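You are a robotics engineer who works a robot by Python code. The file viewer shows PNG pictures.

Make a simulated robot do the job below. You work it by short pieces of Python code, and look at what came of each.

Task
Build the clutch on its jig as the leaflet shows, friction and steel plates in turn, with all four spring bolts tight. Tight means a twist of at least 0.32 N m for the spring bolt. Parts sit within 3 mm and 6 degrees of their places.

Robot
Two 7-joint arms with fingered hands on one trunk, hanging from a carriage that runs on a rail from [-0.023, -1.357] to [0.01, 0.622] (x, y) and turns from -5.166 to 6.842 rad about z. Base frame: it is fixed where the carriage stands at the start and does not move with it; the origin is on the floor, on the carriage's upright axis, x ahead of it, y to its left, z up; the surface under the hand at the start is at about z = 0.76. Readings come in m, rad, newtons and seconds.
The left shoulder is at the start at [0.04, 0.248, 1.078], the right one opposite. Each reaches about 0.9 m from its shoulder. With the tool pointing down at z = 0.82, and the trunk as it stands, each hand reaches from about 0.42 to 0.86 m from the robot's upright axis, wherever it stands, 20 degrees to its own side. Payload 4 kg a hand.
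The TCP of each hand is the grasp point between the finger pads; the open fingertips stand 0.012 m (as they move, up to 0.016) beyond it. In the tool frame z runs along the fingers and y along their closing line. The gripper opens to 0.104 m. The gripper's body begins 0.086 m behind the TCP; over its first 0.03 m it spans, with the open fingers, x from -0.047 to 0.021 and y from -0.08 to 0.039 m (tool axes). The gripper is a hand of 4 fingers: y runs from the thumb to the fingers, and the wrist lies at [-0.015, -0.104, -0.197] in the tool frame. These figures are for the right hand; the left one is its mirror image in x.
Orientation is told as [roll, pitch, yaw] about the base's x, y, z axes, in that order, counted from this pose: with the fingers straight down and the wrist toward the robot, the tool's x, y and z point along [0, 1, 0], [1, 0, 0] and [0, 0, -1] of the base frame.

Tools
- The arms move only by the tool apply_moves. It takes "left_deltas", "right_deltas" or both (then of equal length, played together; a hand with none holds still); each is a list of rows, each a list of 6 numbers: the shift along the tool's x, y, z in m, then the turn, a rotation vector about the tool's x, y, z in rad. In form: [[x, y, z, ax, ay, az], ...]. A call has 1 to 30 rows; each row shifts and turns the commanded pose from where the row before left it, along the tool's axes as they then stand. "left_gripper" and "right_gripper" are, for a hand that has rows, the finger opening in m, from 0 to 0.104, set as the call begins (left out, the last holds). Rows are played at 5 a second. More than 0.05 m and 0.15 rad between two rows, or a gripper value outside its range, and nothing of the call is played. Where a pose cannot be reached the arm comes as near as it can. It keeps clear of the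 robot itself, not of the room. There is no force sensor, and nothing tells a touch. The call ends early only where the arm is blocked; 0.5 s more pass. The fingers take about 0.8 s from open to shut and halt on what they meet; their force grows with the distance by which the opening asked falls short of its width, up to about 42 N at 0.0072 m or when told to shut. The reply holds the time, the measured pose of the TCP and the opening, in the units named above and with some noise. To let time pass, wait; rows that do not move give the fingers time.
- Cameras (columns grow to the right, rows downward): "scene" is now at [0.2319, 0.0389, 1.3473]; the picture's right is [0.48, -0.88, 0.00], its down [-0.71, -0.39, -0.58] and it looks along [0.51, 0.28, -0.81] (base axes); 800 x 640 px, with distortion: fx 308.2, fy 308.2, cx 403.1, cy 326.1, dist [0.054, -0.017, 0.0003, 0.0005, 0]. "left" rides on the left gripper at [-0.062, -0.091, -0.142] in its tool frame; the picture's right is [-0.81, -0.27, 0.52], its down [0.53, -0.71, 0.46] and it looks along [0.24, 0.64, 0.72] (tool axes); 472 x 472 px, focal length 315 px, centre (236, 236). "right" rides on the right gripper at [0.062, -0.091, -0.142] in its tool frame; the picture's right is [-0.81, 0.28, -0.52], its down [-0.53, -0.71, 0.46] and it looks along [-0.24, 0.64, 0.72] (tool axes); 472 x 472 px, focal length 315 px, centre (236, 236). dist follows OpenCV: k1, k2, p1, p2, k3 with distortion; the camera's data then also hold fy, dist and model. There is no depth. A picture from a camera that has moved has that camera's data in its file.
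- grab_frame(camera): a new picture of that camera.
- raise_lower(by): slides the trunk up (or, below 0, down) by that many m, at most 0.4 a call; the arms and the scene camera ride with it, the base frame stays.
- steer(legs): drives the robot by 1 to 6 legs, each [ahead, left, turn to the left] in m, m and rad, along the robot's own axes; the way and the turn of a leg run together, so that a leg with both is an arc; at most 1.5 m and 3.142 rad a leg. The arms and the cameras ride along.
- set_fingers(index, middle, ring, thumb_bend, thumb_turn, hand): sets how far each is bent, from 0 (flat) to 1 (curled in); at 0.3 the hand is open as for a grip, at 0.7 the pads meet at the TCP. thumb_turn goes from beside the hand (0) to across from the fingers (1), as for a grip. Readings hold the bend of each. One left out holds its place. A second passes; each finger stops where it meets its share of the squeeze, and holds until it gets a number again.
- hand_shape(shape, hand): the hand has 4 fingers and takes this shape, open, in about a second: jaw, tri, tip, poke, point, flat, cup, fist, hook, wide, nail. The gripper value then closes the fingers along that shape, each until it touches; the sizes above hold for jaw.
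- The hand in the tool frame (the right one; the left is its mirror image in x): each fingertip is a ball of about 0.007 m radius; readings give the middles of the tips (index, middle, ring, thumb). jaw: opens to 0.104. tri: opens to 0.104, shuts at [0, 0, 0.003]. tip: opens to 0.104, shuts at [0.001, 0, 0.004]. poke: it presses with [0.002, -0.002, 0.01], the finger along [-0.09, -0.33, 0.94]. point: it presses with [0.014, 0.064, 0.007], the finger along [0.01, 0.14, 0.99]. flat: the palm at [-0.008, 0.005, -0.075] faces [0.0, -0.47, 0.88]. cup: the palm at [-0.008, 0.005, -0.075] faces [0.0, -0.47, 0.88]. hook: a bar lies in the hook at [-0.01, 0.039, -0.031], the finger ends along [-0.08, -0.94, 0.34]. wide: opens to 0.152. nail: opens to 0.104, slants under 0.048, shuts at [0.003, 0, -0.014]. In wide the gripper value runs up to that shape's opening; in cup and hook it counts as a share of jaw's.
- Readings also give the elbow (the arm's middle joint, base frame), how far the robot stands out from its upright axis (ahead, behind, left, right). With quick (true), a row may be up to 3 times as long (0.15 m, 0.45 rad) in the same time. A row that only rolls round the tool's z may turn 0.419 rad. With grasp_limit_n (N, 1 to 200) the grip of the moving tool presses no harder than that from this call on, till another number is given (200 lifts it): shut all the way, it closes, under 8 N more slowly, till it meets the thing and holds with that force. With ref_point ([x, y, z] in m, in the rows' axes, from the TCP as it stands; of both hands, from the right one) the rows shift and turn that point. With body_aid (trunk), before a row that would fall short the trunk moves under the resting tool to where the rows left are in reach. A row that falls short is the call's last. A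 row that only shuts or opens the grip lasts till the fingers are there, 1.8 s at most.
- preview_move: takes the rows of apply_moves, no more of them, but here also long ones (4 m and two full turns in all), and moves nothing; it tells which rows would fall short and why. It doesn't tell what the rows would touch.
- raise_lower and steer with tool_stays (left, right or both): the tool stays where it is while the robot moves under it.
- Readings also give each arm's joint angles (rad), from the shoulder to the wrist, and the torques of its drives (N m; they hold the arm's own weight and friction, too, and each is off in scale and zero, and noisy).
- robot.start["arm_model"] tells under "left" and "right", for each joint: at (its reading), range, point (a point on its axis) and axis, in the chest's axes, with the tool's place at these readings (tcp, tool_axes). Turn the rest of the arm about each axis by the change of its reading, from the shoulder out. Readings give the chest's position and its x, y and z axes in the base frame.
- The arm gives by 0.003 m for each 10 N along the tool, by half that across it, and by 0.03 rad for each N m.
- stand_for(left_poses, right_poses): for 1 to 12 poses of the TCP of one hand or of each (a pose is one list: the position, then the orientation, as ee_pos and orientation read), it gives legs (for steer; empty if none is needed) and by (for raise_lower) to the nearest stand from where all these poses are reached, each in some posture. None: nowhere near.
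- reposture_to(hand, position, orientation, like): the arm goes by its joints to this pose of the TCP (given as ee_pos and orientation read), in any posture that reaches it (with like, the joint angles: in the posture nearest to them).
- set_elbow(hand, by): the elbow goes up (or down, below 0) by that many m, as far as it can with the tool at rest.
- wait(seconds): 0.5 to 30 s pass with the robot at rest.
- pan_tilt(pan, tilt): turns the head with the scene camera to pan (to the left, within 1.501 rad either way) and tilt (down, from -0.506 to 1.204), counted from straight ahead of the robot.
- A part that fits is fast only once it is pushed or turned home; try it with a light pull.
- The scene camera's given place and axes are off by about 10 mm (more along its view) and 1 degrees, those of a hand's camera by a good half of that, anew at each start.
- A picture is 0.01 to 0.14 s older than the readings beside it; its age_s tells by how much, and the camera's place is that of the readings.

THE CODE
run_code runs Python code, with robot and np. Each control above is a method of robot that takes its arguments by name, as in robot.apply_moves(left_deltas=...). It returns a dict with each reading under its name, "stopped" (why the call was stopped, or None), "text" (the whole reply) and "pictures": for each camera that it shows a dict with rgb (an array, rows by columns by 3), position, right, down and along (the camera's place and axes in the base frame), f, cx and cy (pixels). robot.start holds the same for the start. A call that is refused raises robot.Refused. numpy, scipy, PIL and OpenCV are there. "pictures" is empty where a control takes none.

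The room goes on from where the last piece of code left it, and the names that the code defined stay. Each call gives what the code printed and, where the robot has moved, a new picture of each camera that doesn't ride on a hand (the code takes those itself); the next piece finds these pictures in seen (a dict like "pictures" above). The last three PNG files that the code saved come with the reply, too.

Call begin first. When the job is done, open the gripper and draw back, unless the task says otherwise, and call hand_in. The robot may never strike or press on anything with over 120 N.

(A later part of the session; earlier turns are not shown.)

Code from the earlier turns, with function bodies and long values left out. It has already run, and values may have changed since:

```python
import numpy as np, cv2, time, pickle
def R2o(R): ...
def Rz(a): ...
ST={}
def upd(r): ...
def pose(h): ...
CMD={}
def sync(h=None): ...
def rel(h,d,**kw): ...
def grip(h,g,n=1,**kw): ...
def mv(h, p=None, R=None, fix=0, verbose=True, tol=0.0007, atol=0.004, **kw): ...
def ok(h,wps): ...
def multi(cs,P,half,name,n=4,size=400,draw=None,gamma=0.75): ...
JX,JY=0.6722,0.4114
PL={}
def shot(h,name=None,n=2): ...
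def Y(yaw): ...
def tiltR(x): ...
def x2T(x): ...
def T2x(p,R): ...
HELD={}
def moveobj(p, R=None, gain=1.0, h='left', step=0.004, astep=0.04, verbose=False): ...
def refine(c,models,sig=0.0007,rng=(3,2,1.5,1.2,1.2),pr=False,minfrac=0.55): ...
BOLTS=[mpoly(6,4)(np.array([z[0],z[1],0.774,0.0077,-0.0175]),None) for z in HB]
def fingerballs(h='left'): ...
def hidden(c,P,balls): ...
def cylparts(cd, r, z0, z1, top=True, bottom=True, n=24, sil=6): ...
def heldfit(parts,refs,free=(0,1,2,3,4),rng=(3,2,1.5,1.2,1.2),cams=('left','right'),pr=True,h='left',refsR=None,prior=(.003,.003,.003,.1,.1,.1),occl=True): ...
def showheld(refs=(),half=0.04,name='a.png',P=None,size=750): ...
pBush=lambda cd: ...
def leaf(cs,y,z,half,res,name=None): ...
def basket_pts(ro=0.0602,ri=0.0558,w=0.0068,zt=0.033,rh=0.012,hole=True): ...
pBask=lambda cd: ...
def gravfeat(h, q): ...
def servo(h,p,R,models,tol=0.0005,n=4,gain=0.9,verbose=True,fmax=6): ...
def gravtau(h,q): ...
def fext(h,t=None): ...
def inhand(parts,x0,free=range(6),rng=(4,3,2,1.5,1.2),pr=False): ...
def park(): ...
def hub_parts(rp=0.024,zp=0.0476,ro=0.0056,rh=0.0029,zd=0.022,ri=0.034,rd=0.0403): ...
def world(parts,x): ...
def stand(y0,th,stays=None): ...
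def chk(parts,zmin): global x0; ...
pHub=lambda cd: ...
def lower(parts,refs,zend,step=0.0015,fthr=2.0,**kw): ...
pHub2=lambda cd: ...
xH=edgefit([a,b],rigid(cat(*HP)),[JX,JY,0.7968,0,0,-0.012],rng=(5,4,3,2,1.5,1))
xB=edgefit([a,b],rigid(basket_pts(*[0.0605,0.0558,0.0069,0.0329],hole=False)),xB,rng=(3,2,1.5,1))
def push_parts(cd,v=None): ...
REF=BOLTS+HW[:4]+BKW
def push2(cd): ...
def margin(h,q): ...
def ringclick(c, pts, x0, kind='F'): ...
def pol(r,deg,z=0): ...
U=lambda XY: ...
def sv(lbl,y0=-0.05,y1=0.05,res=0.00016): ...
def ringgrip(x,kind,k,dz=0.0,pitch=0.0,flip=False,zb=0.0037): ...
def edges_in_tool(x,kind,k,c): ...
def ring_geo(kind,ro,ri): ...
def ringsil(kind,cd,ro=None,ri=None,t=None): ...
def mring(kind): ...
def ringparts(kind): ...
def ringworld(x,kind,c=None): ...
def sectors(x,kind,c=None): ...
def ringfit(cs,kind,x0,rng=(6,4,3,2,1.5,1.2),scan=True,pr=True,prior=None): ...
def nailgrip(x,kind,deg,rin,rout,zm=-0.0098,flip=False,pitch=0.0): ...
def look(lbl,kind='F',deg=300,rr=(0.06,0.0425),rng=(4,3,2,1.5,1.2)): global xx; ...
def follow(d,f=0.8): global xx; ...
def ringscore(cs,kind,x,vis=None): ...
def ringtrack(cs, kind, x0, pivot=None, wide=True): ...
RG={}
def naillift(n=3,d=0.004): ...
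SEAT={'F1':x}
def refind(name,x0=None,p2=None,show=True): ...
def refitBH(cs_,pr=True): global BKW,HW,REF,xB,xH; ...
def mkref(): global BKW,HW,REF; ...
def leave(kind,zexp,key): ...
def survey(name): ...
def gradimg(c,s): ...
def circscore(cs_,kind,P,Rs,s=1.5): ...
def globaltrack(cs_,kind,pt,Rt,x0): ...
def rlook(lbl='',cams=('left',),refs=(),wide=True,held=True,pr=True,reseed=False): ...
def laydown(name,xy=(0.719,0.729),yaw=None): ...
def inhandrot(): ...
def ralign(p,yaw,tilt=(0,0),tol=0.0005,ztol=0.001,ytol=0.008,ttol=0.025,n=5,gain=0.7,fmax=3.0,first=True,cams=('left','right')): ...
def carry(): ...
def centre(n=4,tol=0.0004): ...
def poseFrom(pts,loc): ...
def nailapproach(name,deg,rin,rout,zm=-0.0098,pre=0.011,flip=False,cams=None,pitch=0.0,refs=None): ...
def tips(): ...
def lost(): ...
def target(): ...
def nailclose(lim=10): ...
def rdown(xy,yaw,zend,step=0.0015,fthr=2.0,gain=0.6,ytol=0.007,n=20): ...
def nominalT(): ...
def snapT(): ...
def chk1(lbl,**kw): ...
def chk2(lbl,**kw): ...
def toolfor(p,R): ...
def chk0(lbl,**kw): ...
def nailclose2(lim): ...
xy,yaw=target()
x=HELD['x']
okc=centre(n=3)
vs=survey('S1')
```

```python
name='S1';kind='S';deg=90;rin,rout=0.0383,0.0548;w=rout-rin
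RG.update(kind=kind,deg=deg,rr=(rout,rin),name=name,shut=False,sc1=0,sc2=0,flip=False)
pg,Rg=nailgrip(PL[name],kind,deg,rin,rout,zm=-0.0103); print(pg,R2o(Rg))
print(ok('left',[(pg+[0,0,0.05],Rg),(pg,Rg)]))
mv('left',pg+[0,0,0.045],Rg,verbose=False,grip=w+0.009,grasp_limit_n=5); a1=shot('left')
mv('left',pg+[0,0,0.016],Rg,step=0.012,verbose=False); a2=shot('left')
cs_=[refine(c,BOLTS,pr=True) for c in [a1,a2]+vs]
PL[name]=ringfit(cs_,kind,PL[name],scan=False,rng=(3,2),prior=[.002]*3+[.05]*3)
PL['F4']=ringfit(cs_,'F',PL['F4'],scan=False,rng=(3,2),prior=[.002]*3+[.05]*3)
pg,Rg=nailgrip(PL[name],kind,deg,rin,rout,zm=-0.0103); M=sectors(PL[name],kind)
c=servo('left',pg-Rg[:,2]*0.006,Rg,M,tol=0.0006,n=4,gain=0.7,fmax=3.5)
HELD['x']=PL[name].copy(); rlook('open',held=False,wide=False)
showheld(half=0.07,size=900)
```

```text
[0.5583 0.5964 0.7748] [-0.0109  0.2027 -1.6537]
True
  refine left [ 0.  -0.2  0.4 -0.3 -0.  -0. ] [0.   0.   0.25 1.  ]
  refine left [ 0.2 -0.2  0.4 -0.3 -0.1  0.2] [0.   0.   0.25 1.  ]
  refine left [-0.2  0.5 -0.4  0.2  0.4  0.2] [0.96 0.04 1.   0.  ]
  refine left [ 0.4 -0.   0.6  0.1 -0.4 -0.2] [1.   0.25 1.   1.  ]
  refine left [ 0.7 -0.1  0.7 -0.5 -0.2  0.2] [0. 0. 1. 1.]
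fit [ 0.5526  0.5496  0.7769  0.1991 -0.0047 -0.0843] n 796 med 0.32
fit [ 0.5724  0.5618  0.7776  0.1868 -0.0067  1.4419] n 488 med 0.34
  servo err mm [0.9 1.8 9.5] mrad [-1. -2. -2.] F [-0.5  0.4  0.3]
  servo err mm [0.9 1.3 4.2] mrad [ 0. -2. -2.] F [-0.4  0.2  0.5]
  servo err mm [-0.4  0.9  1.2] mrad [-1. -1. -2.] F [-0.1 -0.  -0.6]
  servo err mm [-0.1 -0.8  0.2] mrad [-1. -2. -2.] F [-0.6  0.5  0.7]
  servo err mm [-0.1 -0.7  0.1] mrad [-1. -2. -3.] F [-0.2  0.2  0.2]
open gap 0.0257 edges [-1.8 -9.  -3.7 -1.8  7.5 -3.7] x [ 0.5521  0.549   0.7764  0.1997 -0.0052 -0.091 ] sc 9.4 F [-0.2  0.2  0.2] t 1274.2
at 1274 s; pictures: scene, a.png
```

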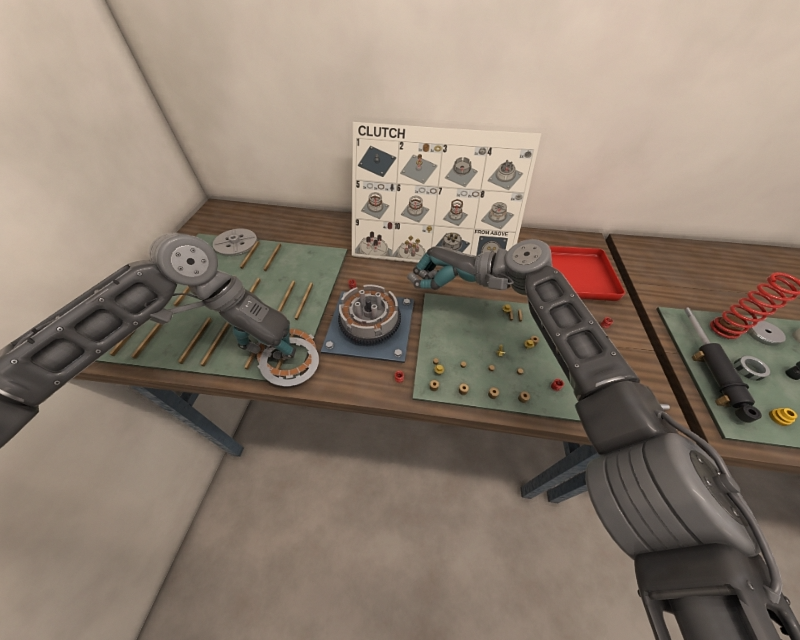

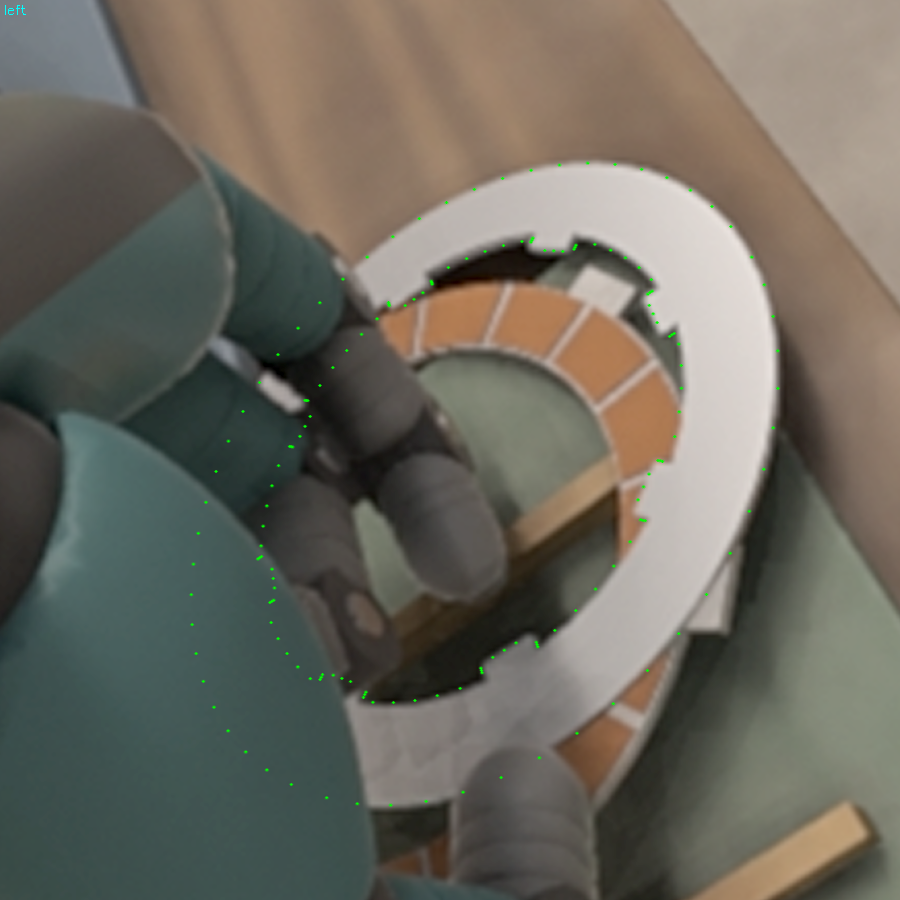

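```python
sync('left'); tz=Rg[:,2]
for i in range(5):
    E=RG['E']; ty=CMD['left'][1][:,1]
    rel('left',tz*(0.0025 if i==0 else 0.0013)+ty*0.5*(E[:,1].mean()+0.5)/1000,verbose=False); rlook('dn',held=False,wide=False)
    if fext('left')[2]>2 or RG['E'][1,2]<-9.8: break
print(np.round((pose('left')[0]-pg)*1000,1),tips())
showheld(half=0.07,size=900)
```

```text
dn gap 0.0257 edges [-1.4 -8.1 -6.  -1.5  8.4 -6. ] x [ 0.5524  0.5505  0.7759  0.1993  0.0135 -0.0883] sc 9.1 F [-0.3  0.2  0.2] t 1274.8
dn gap 0.0257 edges [-1.9 -6.6 -4.1 -1.8  9.9 -4.4] x [ 0.5522  0.5479  0.7749  0.1759  0.02   -0.0758] sc 8.8 F [-0.4  0.3  0.6] t 1275.3
dn gap 0.0257 edges [ -2.6 -10.5  -8.4  -2.5   6.   -9.2] x [ 0.5516  0.5502  0.7788  0.1487 -0.0121 -0.0794] sc 9.9 F [-0.3  0.4  0.8] t 1275.8
dn gap 0.0257 edges [-3.  -9.4 -8.4 -3.   7.  -9.4] x [ 0.5531  0.55    0.7785  0.1394 -0.0103 -0.0842] sc 10.0 F [-0.  -0.2 -0.9] t 1276.3
dn gap 0.0257 edges [-2.8 -8.4 -7.7 -2.8  8.  -9.1] x [ 0.5515  0.5496  0.7781  0.114  -0.0007 -0.0843] sc 10.0 F [ 0.  -0.1 -0.4] t 1276.8
[-0.6 -1.1 -1.3] [ -3.1  19.8 -14.7  -3.  -20.8 -14.4]
at 1277 s; pictures: scene, a.png
```

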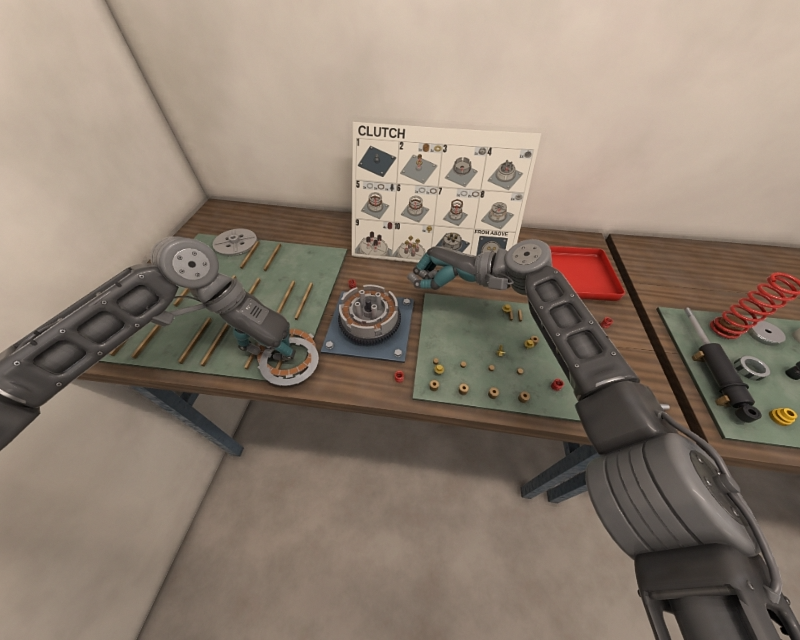

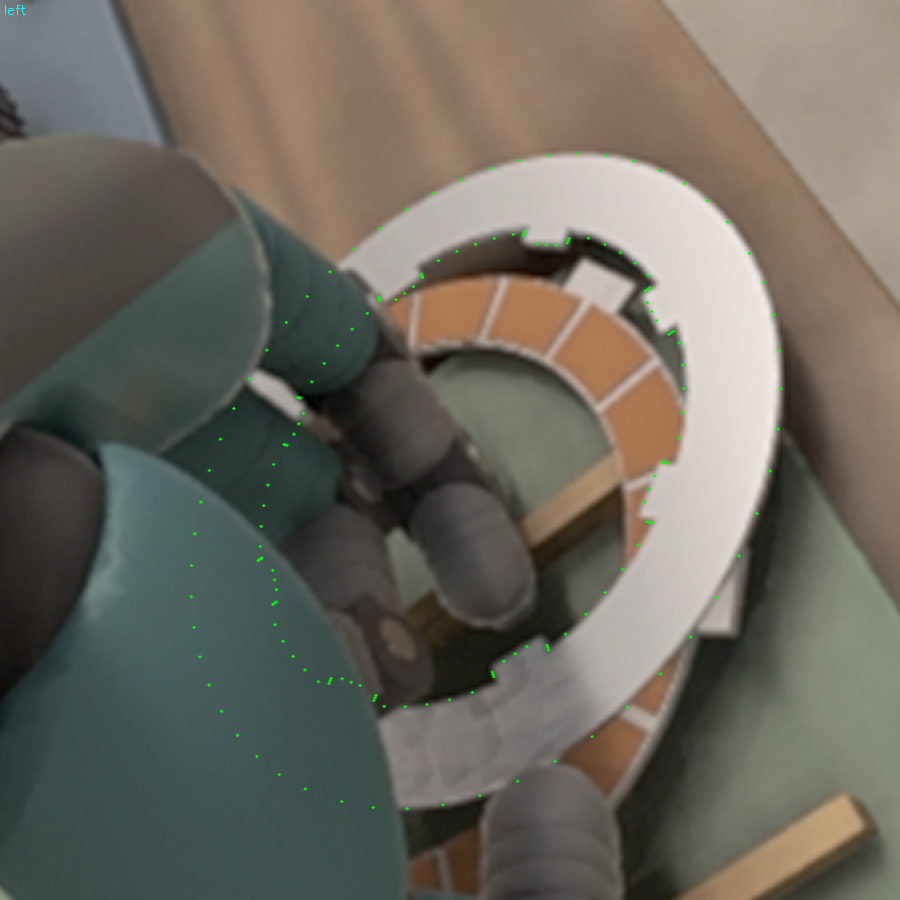

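```python
rel('left',tz*0.001,verbose=False); rlook('dn',held=False,wide=False)
nailclose2(12)
showheld(half=0.07,size=900)
```

```text
dn gap 0.0257 edges [-2.8 -8.3 -7.9 -2.8  8.1 -9.7] x [ 0.5521  0.5507  0.7789  0.0947 -0.002  -0.0836] sc 10.1 F [-0.6  0.4  0.3] t 1277.2
0.0190 gap 0.0189 edges [-2.9 -8.6 -8.3 -2.9  7.9 -9.8] x [ 0.5521  0.5508  0.7786  0.1071  0.0006 -0.0817] sc 10.1 F [-0.1  0.1  0.4] t 1278.5
      [-0.092 -0.001 -0.003] [ -3.   16.4 -13.8  -3.4 -16.5 -15.5]
0.0140 gap 0.0136 edges [-2.9 -8.1 -8.4 -3.   8.3 -9.9] x [ 0.5519  0.5504  0.7787  0.1086 -0.0016 -0.0865] sc 9.4 F [-0.1 -0.   0. ] t 1279.6
      [-0.091  0.001  0.001] [ -2.7  12.9 -14.4  -2.2 -13.9 -16.2]
0.0100 gap 0.0129 edges [-3.  -8.2 -7.9 -3.   8.2 -9.6] x [ 0.5518  0.5506  0.7788  0.0978 -0.003  -0.0873] sc 9.7 F [-0.2  0.1  0. ] t 1280.2
      [-0.101  0.003  0.002] [ -2.7  12.9 -14.4  -3.3 -14.3 -15.1]
0.0060 gap 0.012 edges [-3.3 -8.4 -7.2 -3.1  8.  -9.1] x [ 0.5522  0.5507  0.7789  0.0851 -0.0005 -0.0733] sc 9.2 F [-0.2 -0.1  0.3] t 1280.8
      [-0.114  0.001 -0.012] [ -2.7  12.9 -14.4  -3.3 -14.3 -15.1]
0.0000 gap 0.012 edges [-3.1 -8.3 -7.5 -3.   8.  -9.5] x [ 0.5521  0.5507  0.7793  0.0794 -0.0061 -0.0783] sc 9.4 F [-0.1  0.2  0.1] t 1281.4
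      [-0.119  0.008 -0.007] [ -2.7  12.9 -14.4  -3.3 -13.4 -14.6]
at 1281 s; pictures: scene, a.png
```

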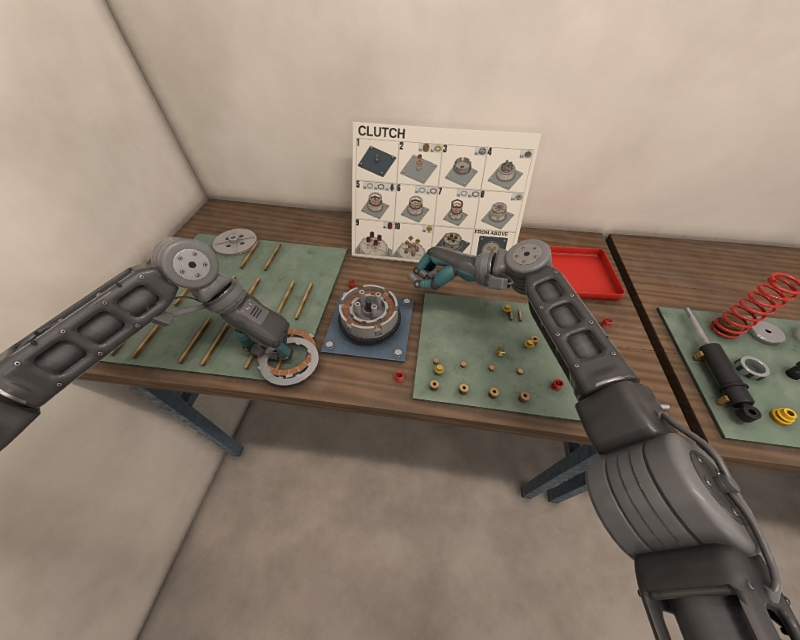

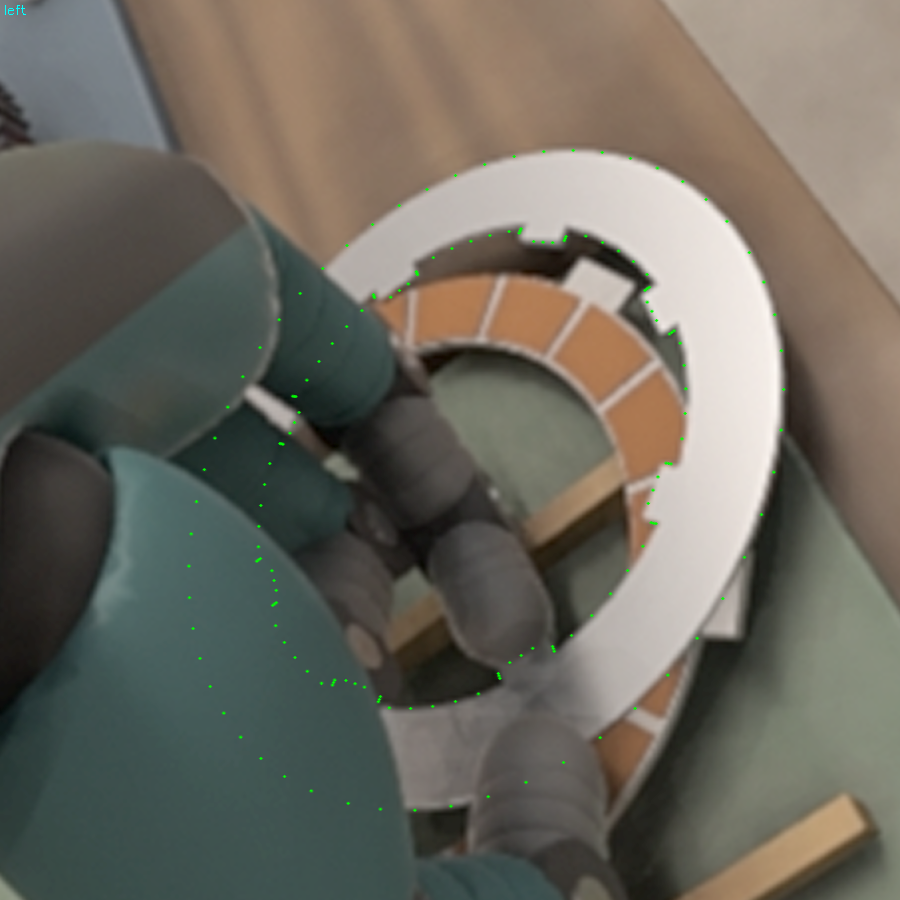

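```python
grip('left',0.0,n=3,verbose=False,grasp_limit_n=16); chk0('16'); sync('left')
for d in ([0,0.001,0.003],[0.001,0.002,0.003],[0.002,0.004,0.004],[0.003,0.005,0.005]):
    rel('left',d,step=0.003,verbose=False); chk0('lift')
    if ST['left_finger_gap']<0.006: break
upd(robot.wait(seconds=2)); chk0('wait')
showheld(half=0.08,size=900)
```

```text
16 gap 0.0109 edges [-2.9 -8.1 -6.8 -2.9  8.2 -8.9] x [ 0.5521  0.5505  0.7792  0.0693 -0.0089 -0.0829] sc 9.8 F [-0.2  0.   0.1] t 1282.1
      [-0.129  0.012 -0.003] [ -3.2  12.3 -14.3  -3.3 -13.4 -14.6]
lift gap 0.0105 edges [-3.2 -8.6 -7.2 -3.1  7.8 -9.1] x [ 0.551   0.5521  0.7808  0.0793 -0.0555 -0.085 ] sc 9.8 F [-0.2 -0.2 -0.6] t 1283.0
      [-0.115  0.058 -0.006] [ -3.2  12.3 -14.3  -2.  -12.9 -14.7]
lift gap 0.0109 edges [-3.9 -8.2 -6.9 -3.3  8.2 -8.2] x [ 0.5534  0.5521  0.781   0.1126 -0.1082 -0.0517] sc 9.7 F [-0.   0.  -0.6] t 1283.8
      [-0.079  0.106 -0.044] [ -3.2  12.3 -14.3  -2.9 -12.7 -15.1]
lift gap 0.01 edges [-3.  -6.3 -5.6 -2.2 10.2 -6.1] x [ 0.5564  0.5557  0.7812  0.1641 -0.1483 -0.0447] sc 8.7 F [ 0.2 -0.1 -0.8] t 1284.7
      [-0.025  0.142 -0.054] [ -3.3  13.1 -13.   -3.  -12.6 -15. ]
lift gap 0.0096 edges [-4.8 -7.3 -7.6 -3.3  9.1 -7.2] x [ 0.5593  0.5602  0.7858  0.2188 -0.1513 -0.0137] sc 8.2 F [-0.2 -0.1 -1. ] t 1285.5
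      [ 0.027  0.142 -0.087] [ -3.3  13.1 -13.   -3.  -12.6 -15. ]
wait* gap 0.0096 edges [-3.8 -6.9 -7.1 -5.5  9.5 -6.3] x [ 0.5498  0.5614  0.7835  0.2405 -0.0716 -0.1955] sc 9.3 F [-0.1  0.4 -0.5] t 1287.5
      [0.049 0.058 0.103] [ -6.4  12.6 -13.6  -3.  -12.6 -15. ]
at 1288 s; pictures: scene, a.png
```

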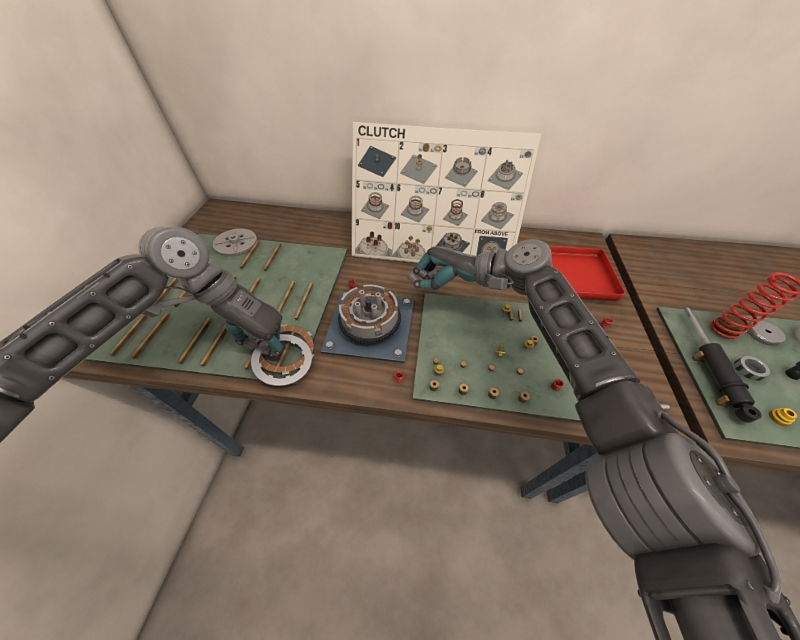

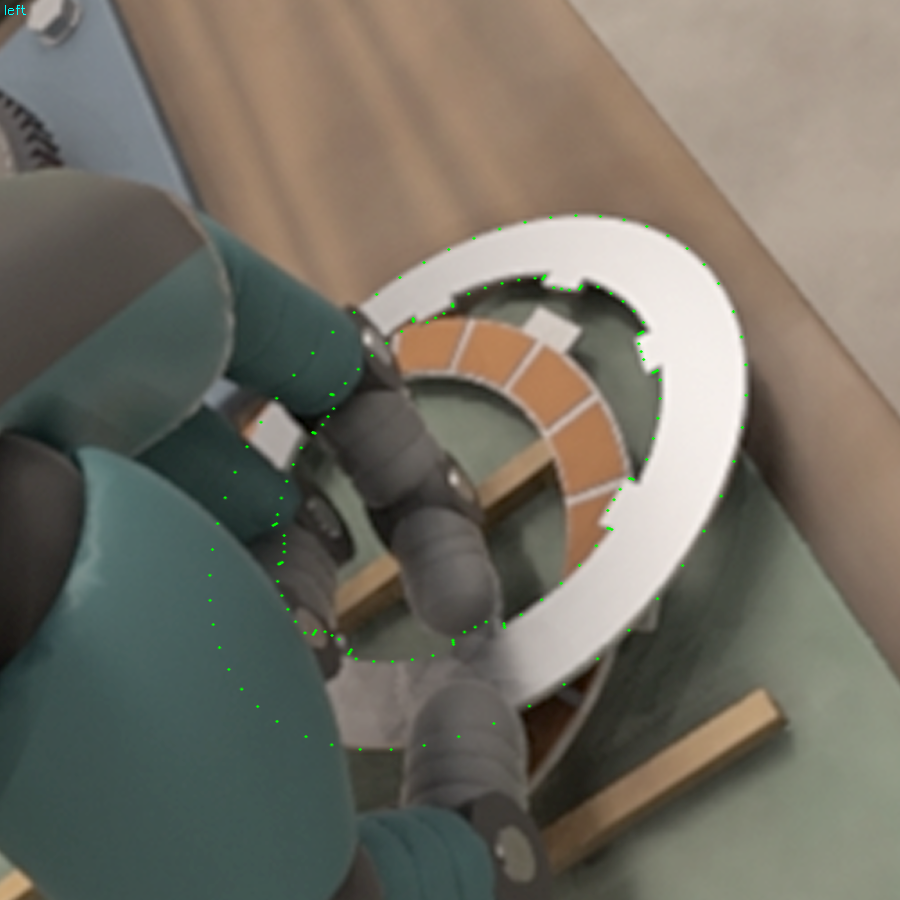

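```python
for d in ([0.003,0.004,0.003],[0.003,0.004,0.003],[0.003,0.004,0.003]):
    rel('left',d,step=0.003,verbose=False); chk0('lift')
    if ST['left_finger_gap']<0.006: break
showheld(half=0.08,size=900)
```

```text
lift gap 0.0096 edges [-3.9 -7.3 -8.  -5.6  9.1 -7. ] x [ 0.5525  0.5672  0.7875  0.245  -0.0783 -0.198 ] sc 9.6 F [ 0.2 -0.1 -1.4] t 1288.4
      [0.055 0.062 0.105] [ -6.4  12.6 -13.6  -3.  -12.6 -15. ]
lift* gap 0.0097 edges [-3.8 -5.7 -5.  -3.6 10.8 -4.8] x [ 0.5623  0.5679  0.7893  0.2086 -0.0963 -0.0803] sc 9.5 F [ 0.  -0.  -0.9] t 1289.1
      [ 0.016  0.087 -0.014] [ -5.2  13.  -13.   -3.  -12.6 -15. ]
lift gap 0.0103 edges [-4.4 -6.3 -5.9 -2.8 10.1 -5.7] x [ 0.5697  0.5721  0.7938  0.2122 -0.1368  0.0005] sc 8.7 F [-0.3  0.2 -0.3] t 1290.1
      [ 0.017  0.128 -0.099] [ -2.7  12.4 -13.1  -4.2 -13.2 -14.9]
at 1290 s; pictures: scene, a.png
```

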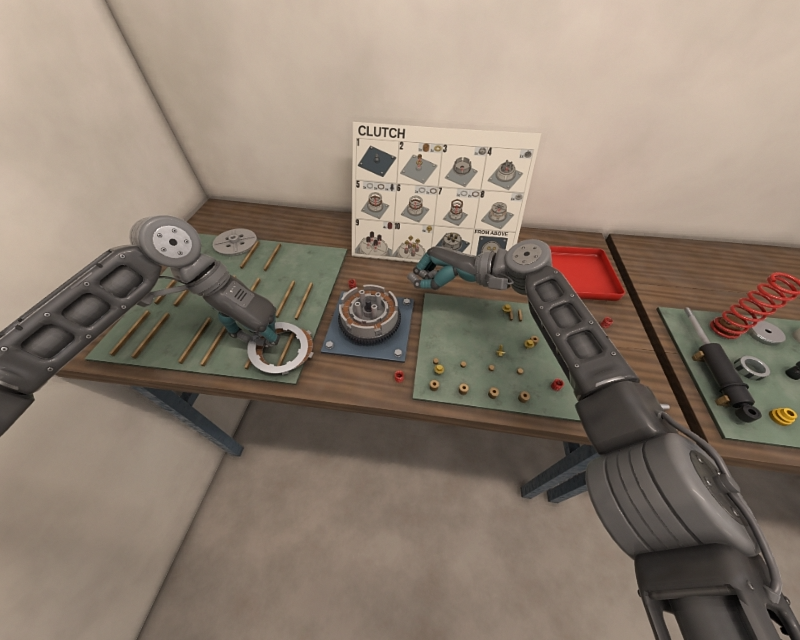

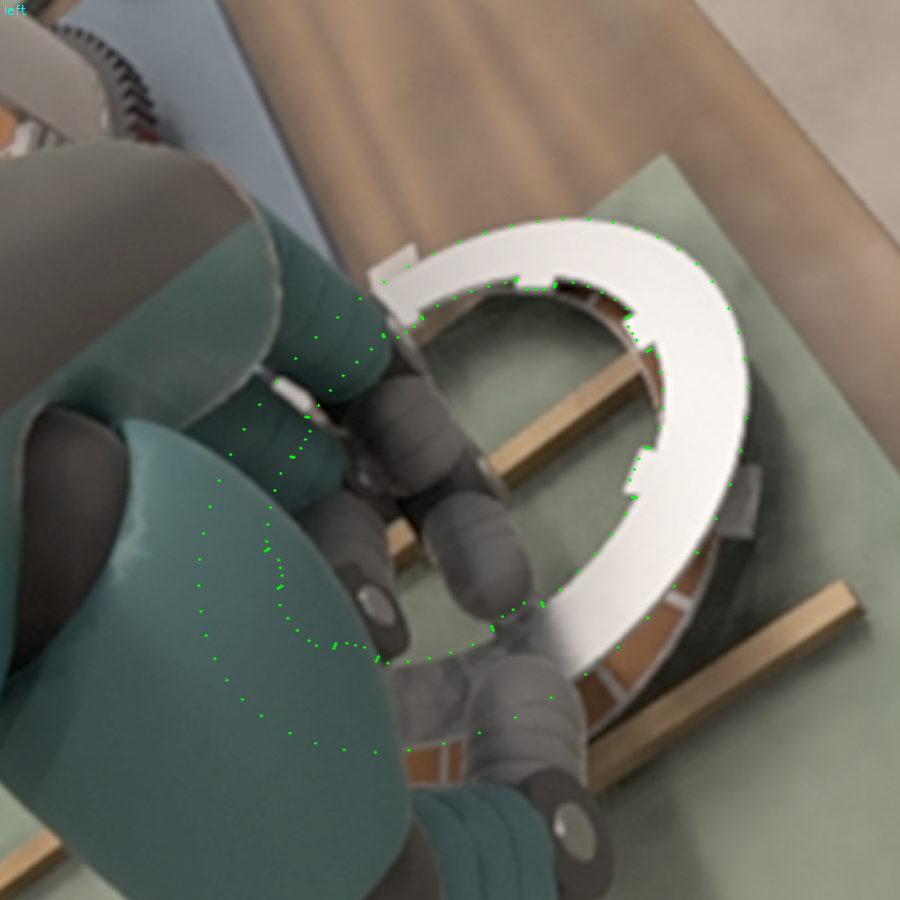

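```python
grip('left',0.0,n=2,verbose=False,grasp_limit_n=11); chk0('11')
rel('left',[0.002,0.006,0.008],step=0.004,verbose=False); x=chk0('up')
moveobj([0.585,0.63,0.803],tiltR([0,0,0,0.08,0,0.2]),step=0.007,astep=0.03); chk0('mv')
moveobj([0.585,0.70,0.797],tiltR([0,0,0,0.0,0,0.6]),step=0.008,astep=0.04); chk0('mv')
for i in range(3): upd(robot.wait(seconds=2)); chk0('wait')
showheld(half=0.08,size=900)
```

```text
11 gap 0.011 edges [-5.1 -7.  -6.9 -2.9  9.4 -6.5] x [ 0.5709  0.5728  0.794   0.2309 -0.1342  0.0319] sc 8.1 F [-0.1  0.3 -0.1] t 1290.8
      [ 0.034  0.125 -0.13 ] [ -2.7  12.4 -13.1  -4.6 -11.9 -14.1]
up* gap 0.0109 edges [-4.2 -3.5 -2.1 -2.4 12.9 -1.7] x [ 0.5725  0.5771  0.7952  0.2266 -0.0933  0.0204] sc 8.7 F [-0.  0. -1.] t 1291.8
      [ 0.03   0.084 -0.113] [ -2.7  12.4 -13.1  -4.6 -11.9 -14.1]
mv gap 0.0108 edges [-4.9 -7.9 -8.4 -3.5  8.5 -7.4] x [ 0.5806  0.633   0.8095  0.1101 -0.0128  0.1628] sc 8.7 F [-0.   0.4 -0.2] t 1294.1
      [ 0.062  0.102 -0.082] [ -2.7  12.4 -13.1  -2.9 -12.1 -15.1]
mv gap 0.0108 edges [-5.2 -8.2 -8.8 -3.8  8.2 -8. ] x [ 0.5865  0.7007  0.7971  0.0066 -0.0168  0.6074] sc 8.1 F [-0.1  0.  -0.6] t 1296.9
      [ 0.051  0.12  -0.083] [ -2.7  12.4 -13.1  -2.9 -12.1 -15.1]
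wait gap 0.0108 edges [-5.3 -8.4 -9.  -3.9  8.  -8.3] x [ 0.5864  0.7006  0.7972  0.0056 -0.017   0.6031] sc 8.0 F [-0.2 -0.2 -0.8] t 1298.9
      [ 0.049  0.119 -0.079] [ -2.7  12.4 -13.1  -2.9 -12.1 -15.1]
wait gap 0.0108 edges [-4.2 -4.8 -3.3 -3.  11.7 -2.9] x [ 0.5885  0.6972  0.7926 -0.0322  0.0097  0.5956] sc 8.4 F [-0.1  0.2 -0.6] t 1300.9
      [ 0.032  0.076 -0.072] [ -2.7  12.4 -13.1  -2.9 -12.1 -15.1]
wait gap 0.0108 edges [-3.8 -7.3 -7.1 -2.9  9.1 -6.6] x [ 0.5871  0.6995  0.7964 -0.0173 -0.0224  0.5805] sc 8.0 F [ 0.1 -0.2 -0.8] t 1302.9
      [ 0.028  0.111 -0.056] [ -2.7  12.4 -13.1  -2.9 -12.1 -15.1]
at 1303 s; pictures: scene, a.png
```

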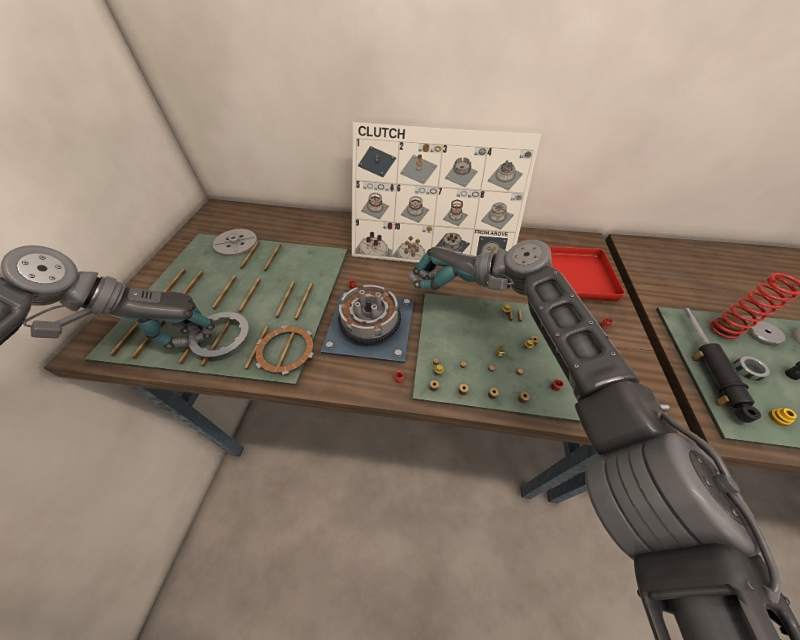

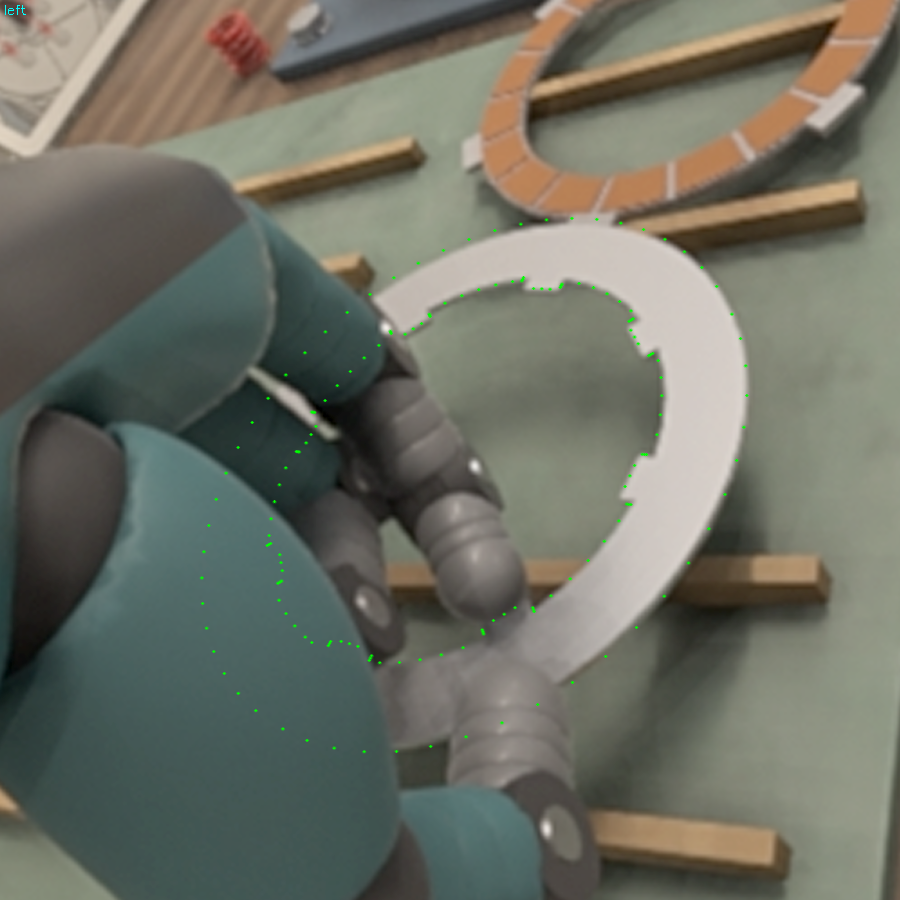

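```python
RG['side']='A'; xy,yaw=target(); print(xy,yaw)
snapT(); p_,R_=HELD['T']; pt,Rt=HELD['cs'][0]['tool']; HELD['x']=T2x(pt+Rt@p_,Rt@R_)
Rf=tiltR([0,0,0,0.01,0.08,yaw])
path=[([0.61,0.69,0.815],Rz(1.0)),([0.64,0.65,0.84],Rz(yaw)),([0.66,0.56,0.868],Rf),([0.67,0.48,0.870],Rf)]
print(ok('left',[toolfor(p,R) for p,R in path]+[toolfor([*xy,0.83],Rf)]))
for i,(p,R) in enumerate(path):
    moveobj(p,R,step=0.010,astep=0.05); chk0('carry',**(dict(cams=('left','right')) if i>1 else {}))
    if ST['left_finger_gap']<0.007: raise RuntimeError('lost')
    if i<2: snapT(); p_,R_=HELD['T']; pt,Rt=HELD['cs'][0]['tool']; HELD['x']=T2x(pt+Rt@p_,Rt@R_)
chk0('2',cams=('left','right'),refs=REF); showheld(REF,half=0.10,size=900)
```

```text
[0.6721 0.4116] 1.5098471216569118
True
carry gap 0.0108 edges [-3.8 -7.6 -7.1 -2.9  8.9 -6.8] x [ 0.609   0.6896  0.8173 -0.0022 -0.0137  0.9963] sc 7.5 F [ 0.4  0.1 -1. ] t 1305.0
      [ 0.023  0.115 -0.053] [ -2.7  12.4 -13.1  -2.9 -12.1 -15.1]
carry gap 0.0108 edges [-3.6 -7.2 -6.9 -2.7  9.3 -6.2] x [ 0.6425  0.6488  0.8358 -0.0143  0.0267  1.5072] sc 7.2 F [-1.   0.2  0.5] t 1307.7
      [ 0.047  0.096 -0.051] [ -2.7  12.4 -13.1  -2.9 -12.1 -15.1]
carry gap 0.0108 edges [-4.8 -9.2 -8.8 -3.7  7.3 -8.1] x [0.6592 0.5593 0.8697 0.035  0.0775 1.5237] sc 14.9 F [-0.6  0.1  0.2] t 1310.2
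      [ 0.044  0.12  -0.066] [ -2.7  12.4 -13.1  -2.9 -12.1 -15.1]
carry gap 0.0107 edges [ -4.2  -8.5 -10.1  -3.3   8.   -9.3] x [0.6713 0.4818 0.871  0.029  0.0837 1.4948] sc 17.7 F [-0.2  0.1 -0.4] t 1312.2
      [ 0.053  0.138 -0.052] [ -2.7  12.4 -13.1  -2.9 -12.1 -15.1]
2 gap 0.0107 edges [-4.2 -8.  -8.4 -3.3  8.5 -7.7] x [0.6715 0.4823 0.8698 0.0174 0.079  1.4978] sc 17.1 F [-0.2  0.1 -0.4] t 1312.2
      [ 0.047  0.128 -0.054] [ -2.7  12.4 -13.1  -2.9 -12.1 -15.1]
at 1312 s; pictures: scene, a.png
```

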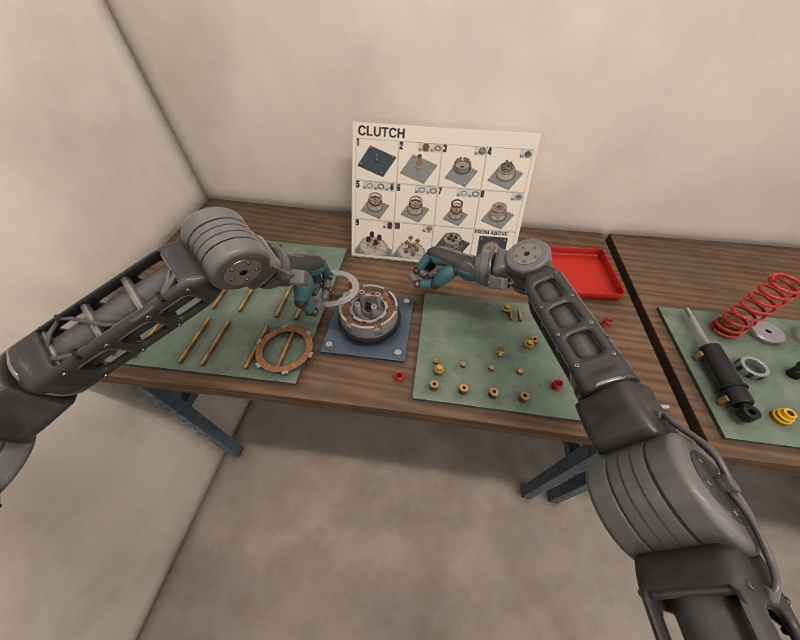

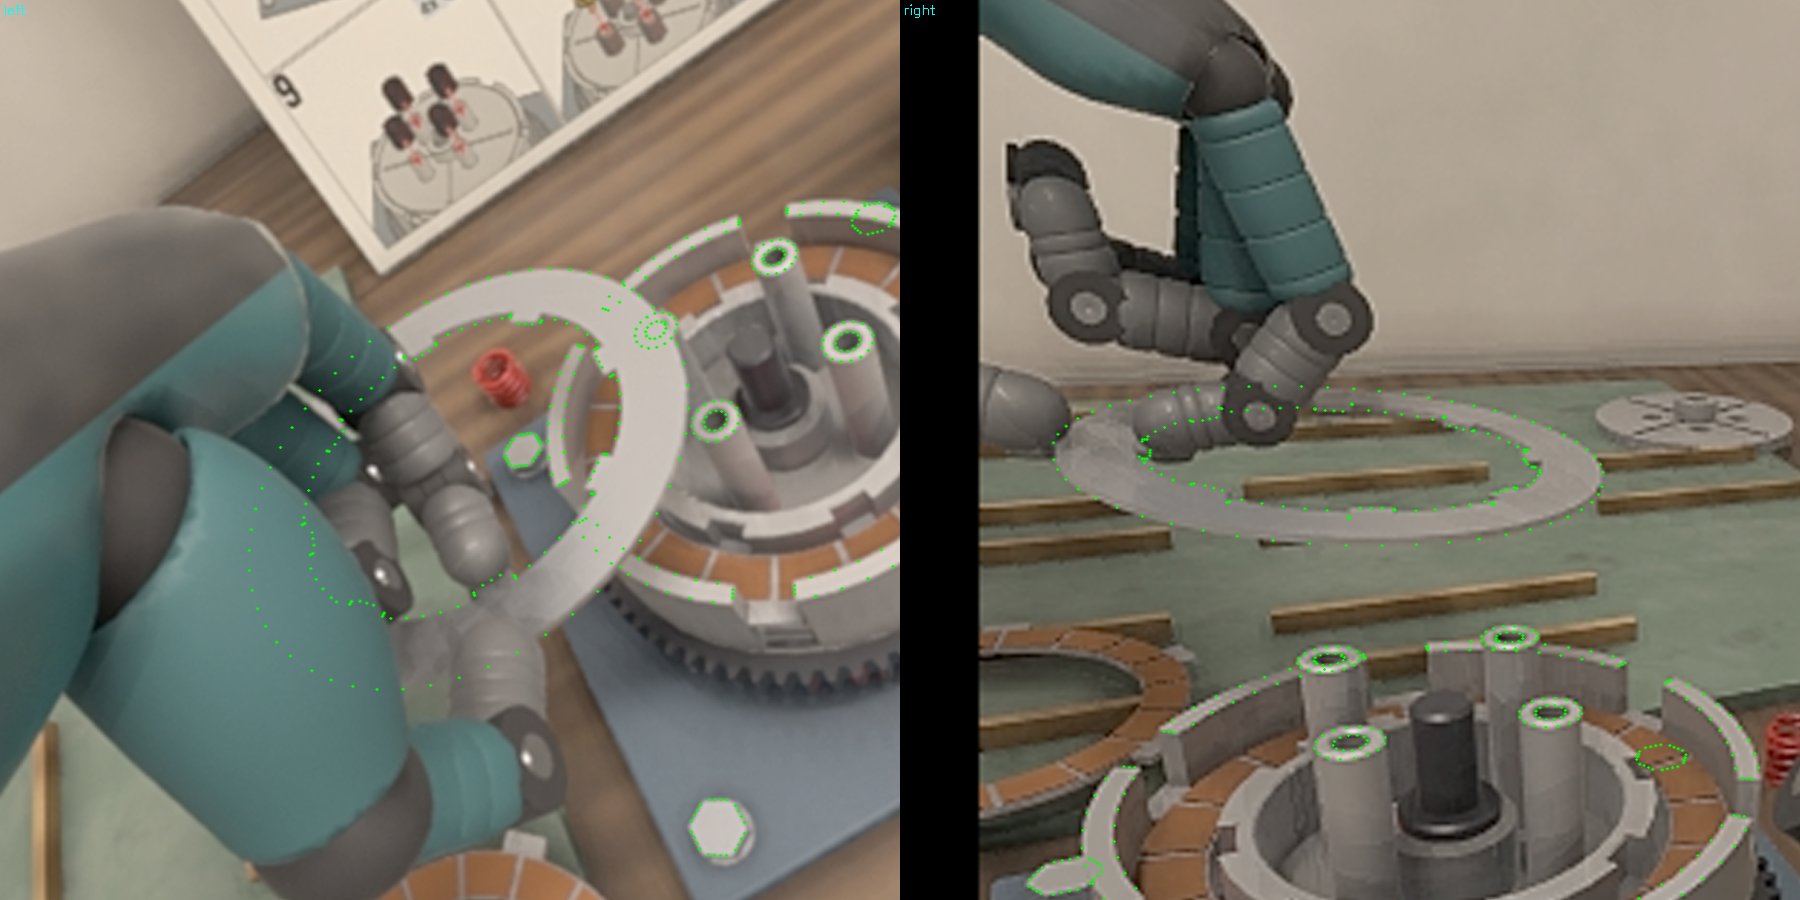

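```python
moveobj([*xy,0.870],Rf,step=0.008); chk0('over',cams=('left','right'),refs=REF)
print(ralign([*xy,0.857],yaw,tilt=(0.005,0.08),tol=0.002,ztol=0.004,ytol=0.02,n=2,first=False))
print(ralign([*xy,0.840],yaw,tilt=(0.005,0.08),tol=0.001,ztol=0.003,ytol=0.015,n=3,first=False)); print(inhandrot(),tips())
print(rdown(xy,yaw,0.8310)); print(inhandrot(),tips())
showheld(REF,half=0.08,size=900)
```

```text
over gap 0.0107 edges [-4.1 -7.6 -7.8 -3.2  8.8 -7.1] x [0.6713 0.4103 0.8682 0.0043 0.0784 1.5069] sc 17.9 F [ 0.1 -0.6 -0.4] t 1314.5
      [ 0.045  0.123 -0.054] [ -2.7  12.4 -13.1  -2.9 -12.1 -15.1]
al gap 0.0107 edges [-4.2 -7.7 -7.8 -3.2  8.8 -7.1] x [0.6707 0.4115 0.857  0.0059 0.078  1.5095] sc 18.0 F [-0.1  0.3 -0.3] t 1315.4
True
al gap 0.0107 edges [-4.1 -7.7 -8.  -3.2  8.8 -7.2] x [0.6735 0.4116 0.8404 0.0055 0.081  1.5069] sc 18.1 F [-0.1 -0.2 -0.9] t 1316.5
al gap 0.0107 edges [-4.  -7.8 -7.9 -3.2  8.7 -7.2] x [0.6724 0.4113 0.8413 0.0033 0.08   1.5028] sc 18.7 F [ 0.3 -0.4 -0.6] t 1316.9
True
[ 0.046  0.123 -0.051] [ -2.7  12.4 -13.1  -2.9 -12.1 -15.1]
dn gap 0.0107 edges [-4.1 -7.7 -7.9 -3.2  8.8 -7.2] x [0.6724 0.4116 0.84   0.0022 0.0789 1.5142] sc 18.8 F [-0.1 -0.  -0.2] t 1317.6
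dn gap 0.0107 edges [-4.1 -7.9 -8.2 -3.2  8.5 -7.5] x [0.6721 0.4116 0.838  0.0062 0.079  1.5145] sc 19.0 F [-0.3  0.1 -0.3] t 1318.2
dn gap 0.0107 edges [-4.3 -7.8 -8.  -3.3  8.7 -7.3] x [0.671  0.4115 0.8361 0.0042 0.0783 1.5164] sc 19.0 F [-0.5  0.2  0.1] t 1318.8
dn gap 0.0107 edges [-4.2 -7.8 -8.1 -3.2  8.6 -7.4] x [0.672  0.4118 0.8347 0.005  0.0795 1.5139] sc 18.9 F [-0.5  0.2  0.1] t 1319.2
dn gap 0.0107 edges [-4.  -7.7 -7.8 -3.1  8.8 -7.1] x [0.672  0.4116 0.8334 0.0047 0.0794 1.5122] sc 18.6 F [ 0.1 -0.  -0.8] t 1319.6
dn gap 0.0107 edges [-3.9 -7.7 -7.8 -3.   8.8 -7.1] x [0.6719 0.4116 0.8321 0.0052 0.0786 1.5119] sc 17.8 F [-0.4  0.  -0.3] t 1320.0
dn gap 0.0107 edges [-4.  -7.9 -7.8 -3.1  8.6 -7.1] x [0.6719 0.4108 0.8312 0.0055 0.0774 1.5151] sc 17.6 F [ 0.1 -0.   0.1] t 1320.4
dn gap 0.0107 edges [-3.9 -7.9 -7.9 -3.   8.6 -7.2] x [0.672  0.4115 0.831  0.006  0.0739 1.5117] sc 17.8 F [-0.4 -0.2  1.3] t 1320.8
down
[ 0.043  0.126 -0.05 ] [ -2.7  12.4 -13.1  -2.9 -12.1 -15.1]
at 1321 s; pictures: scene, a.png
```

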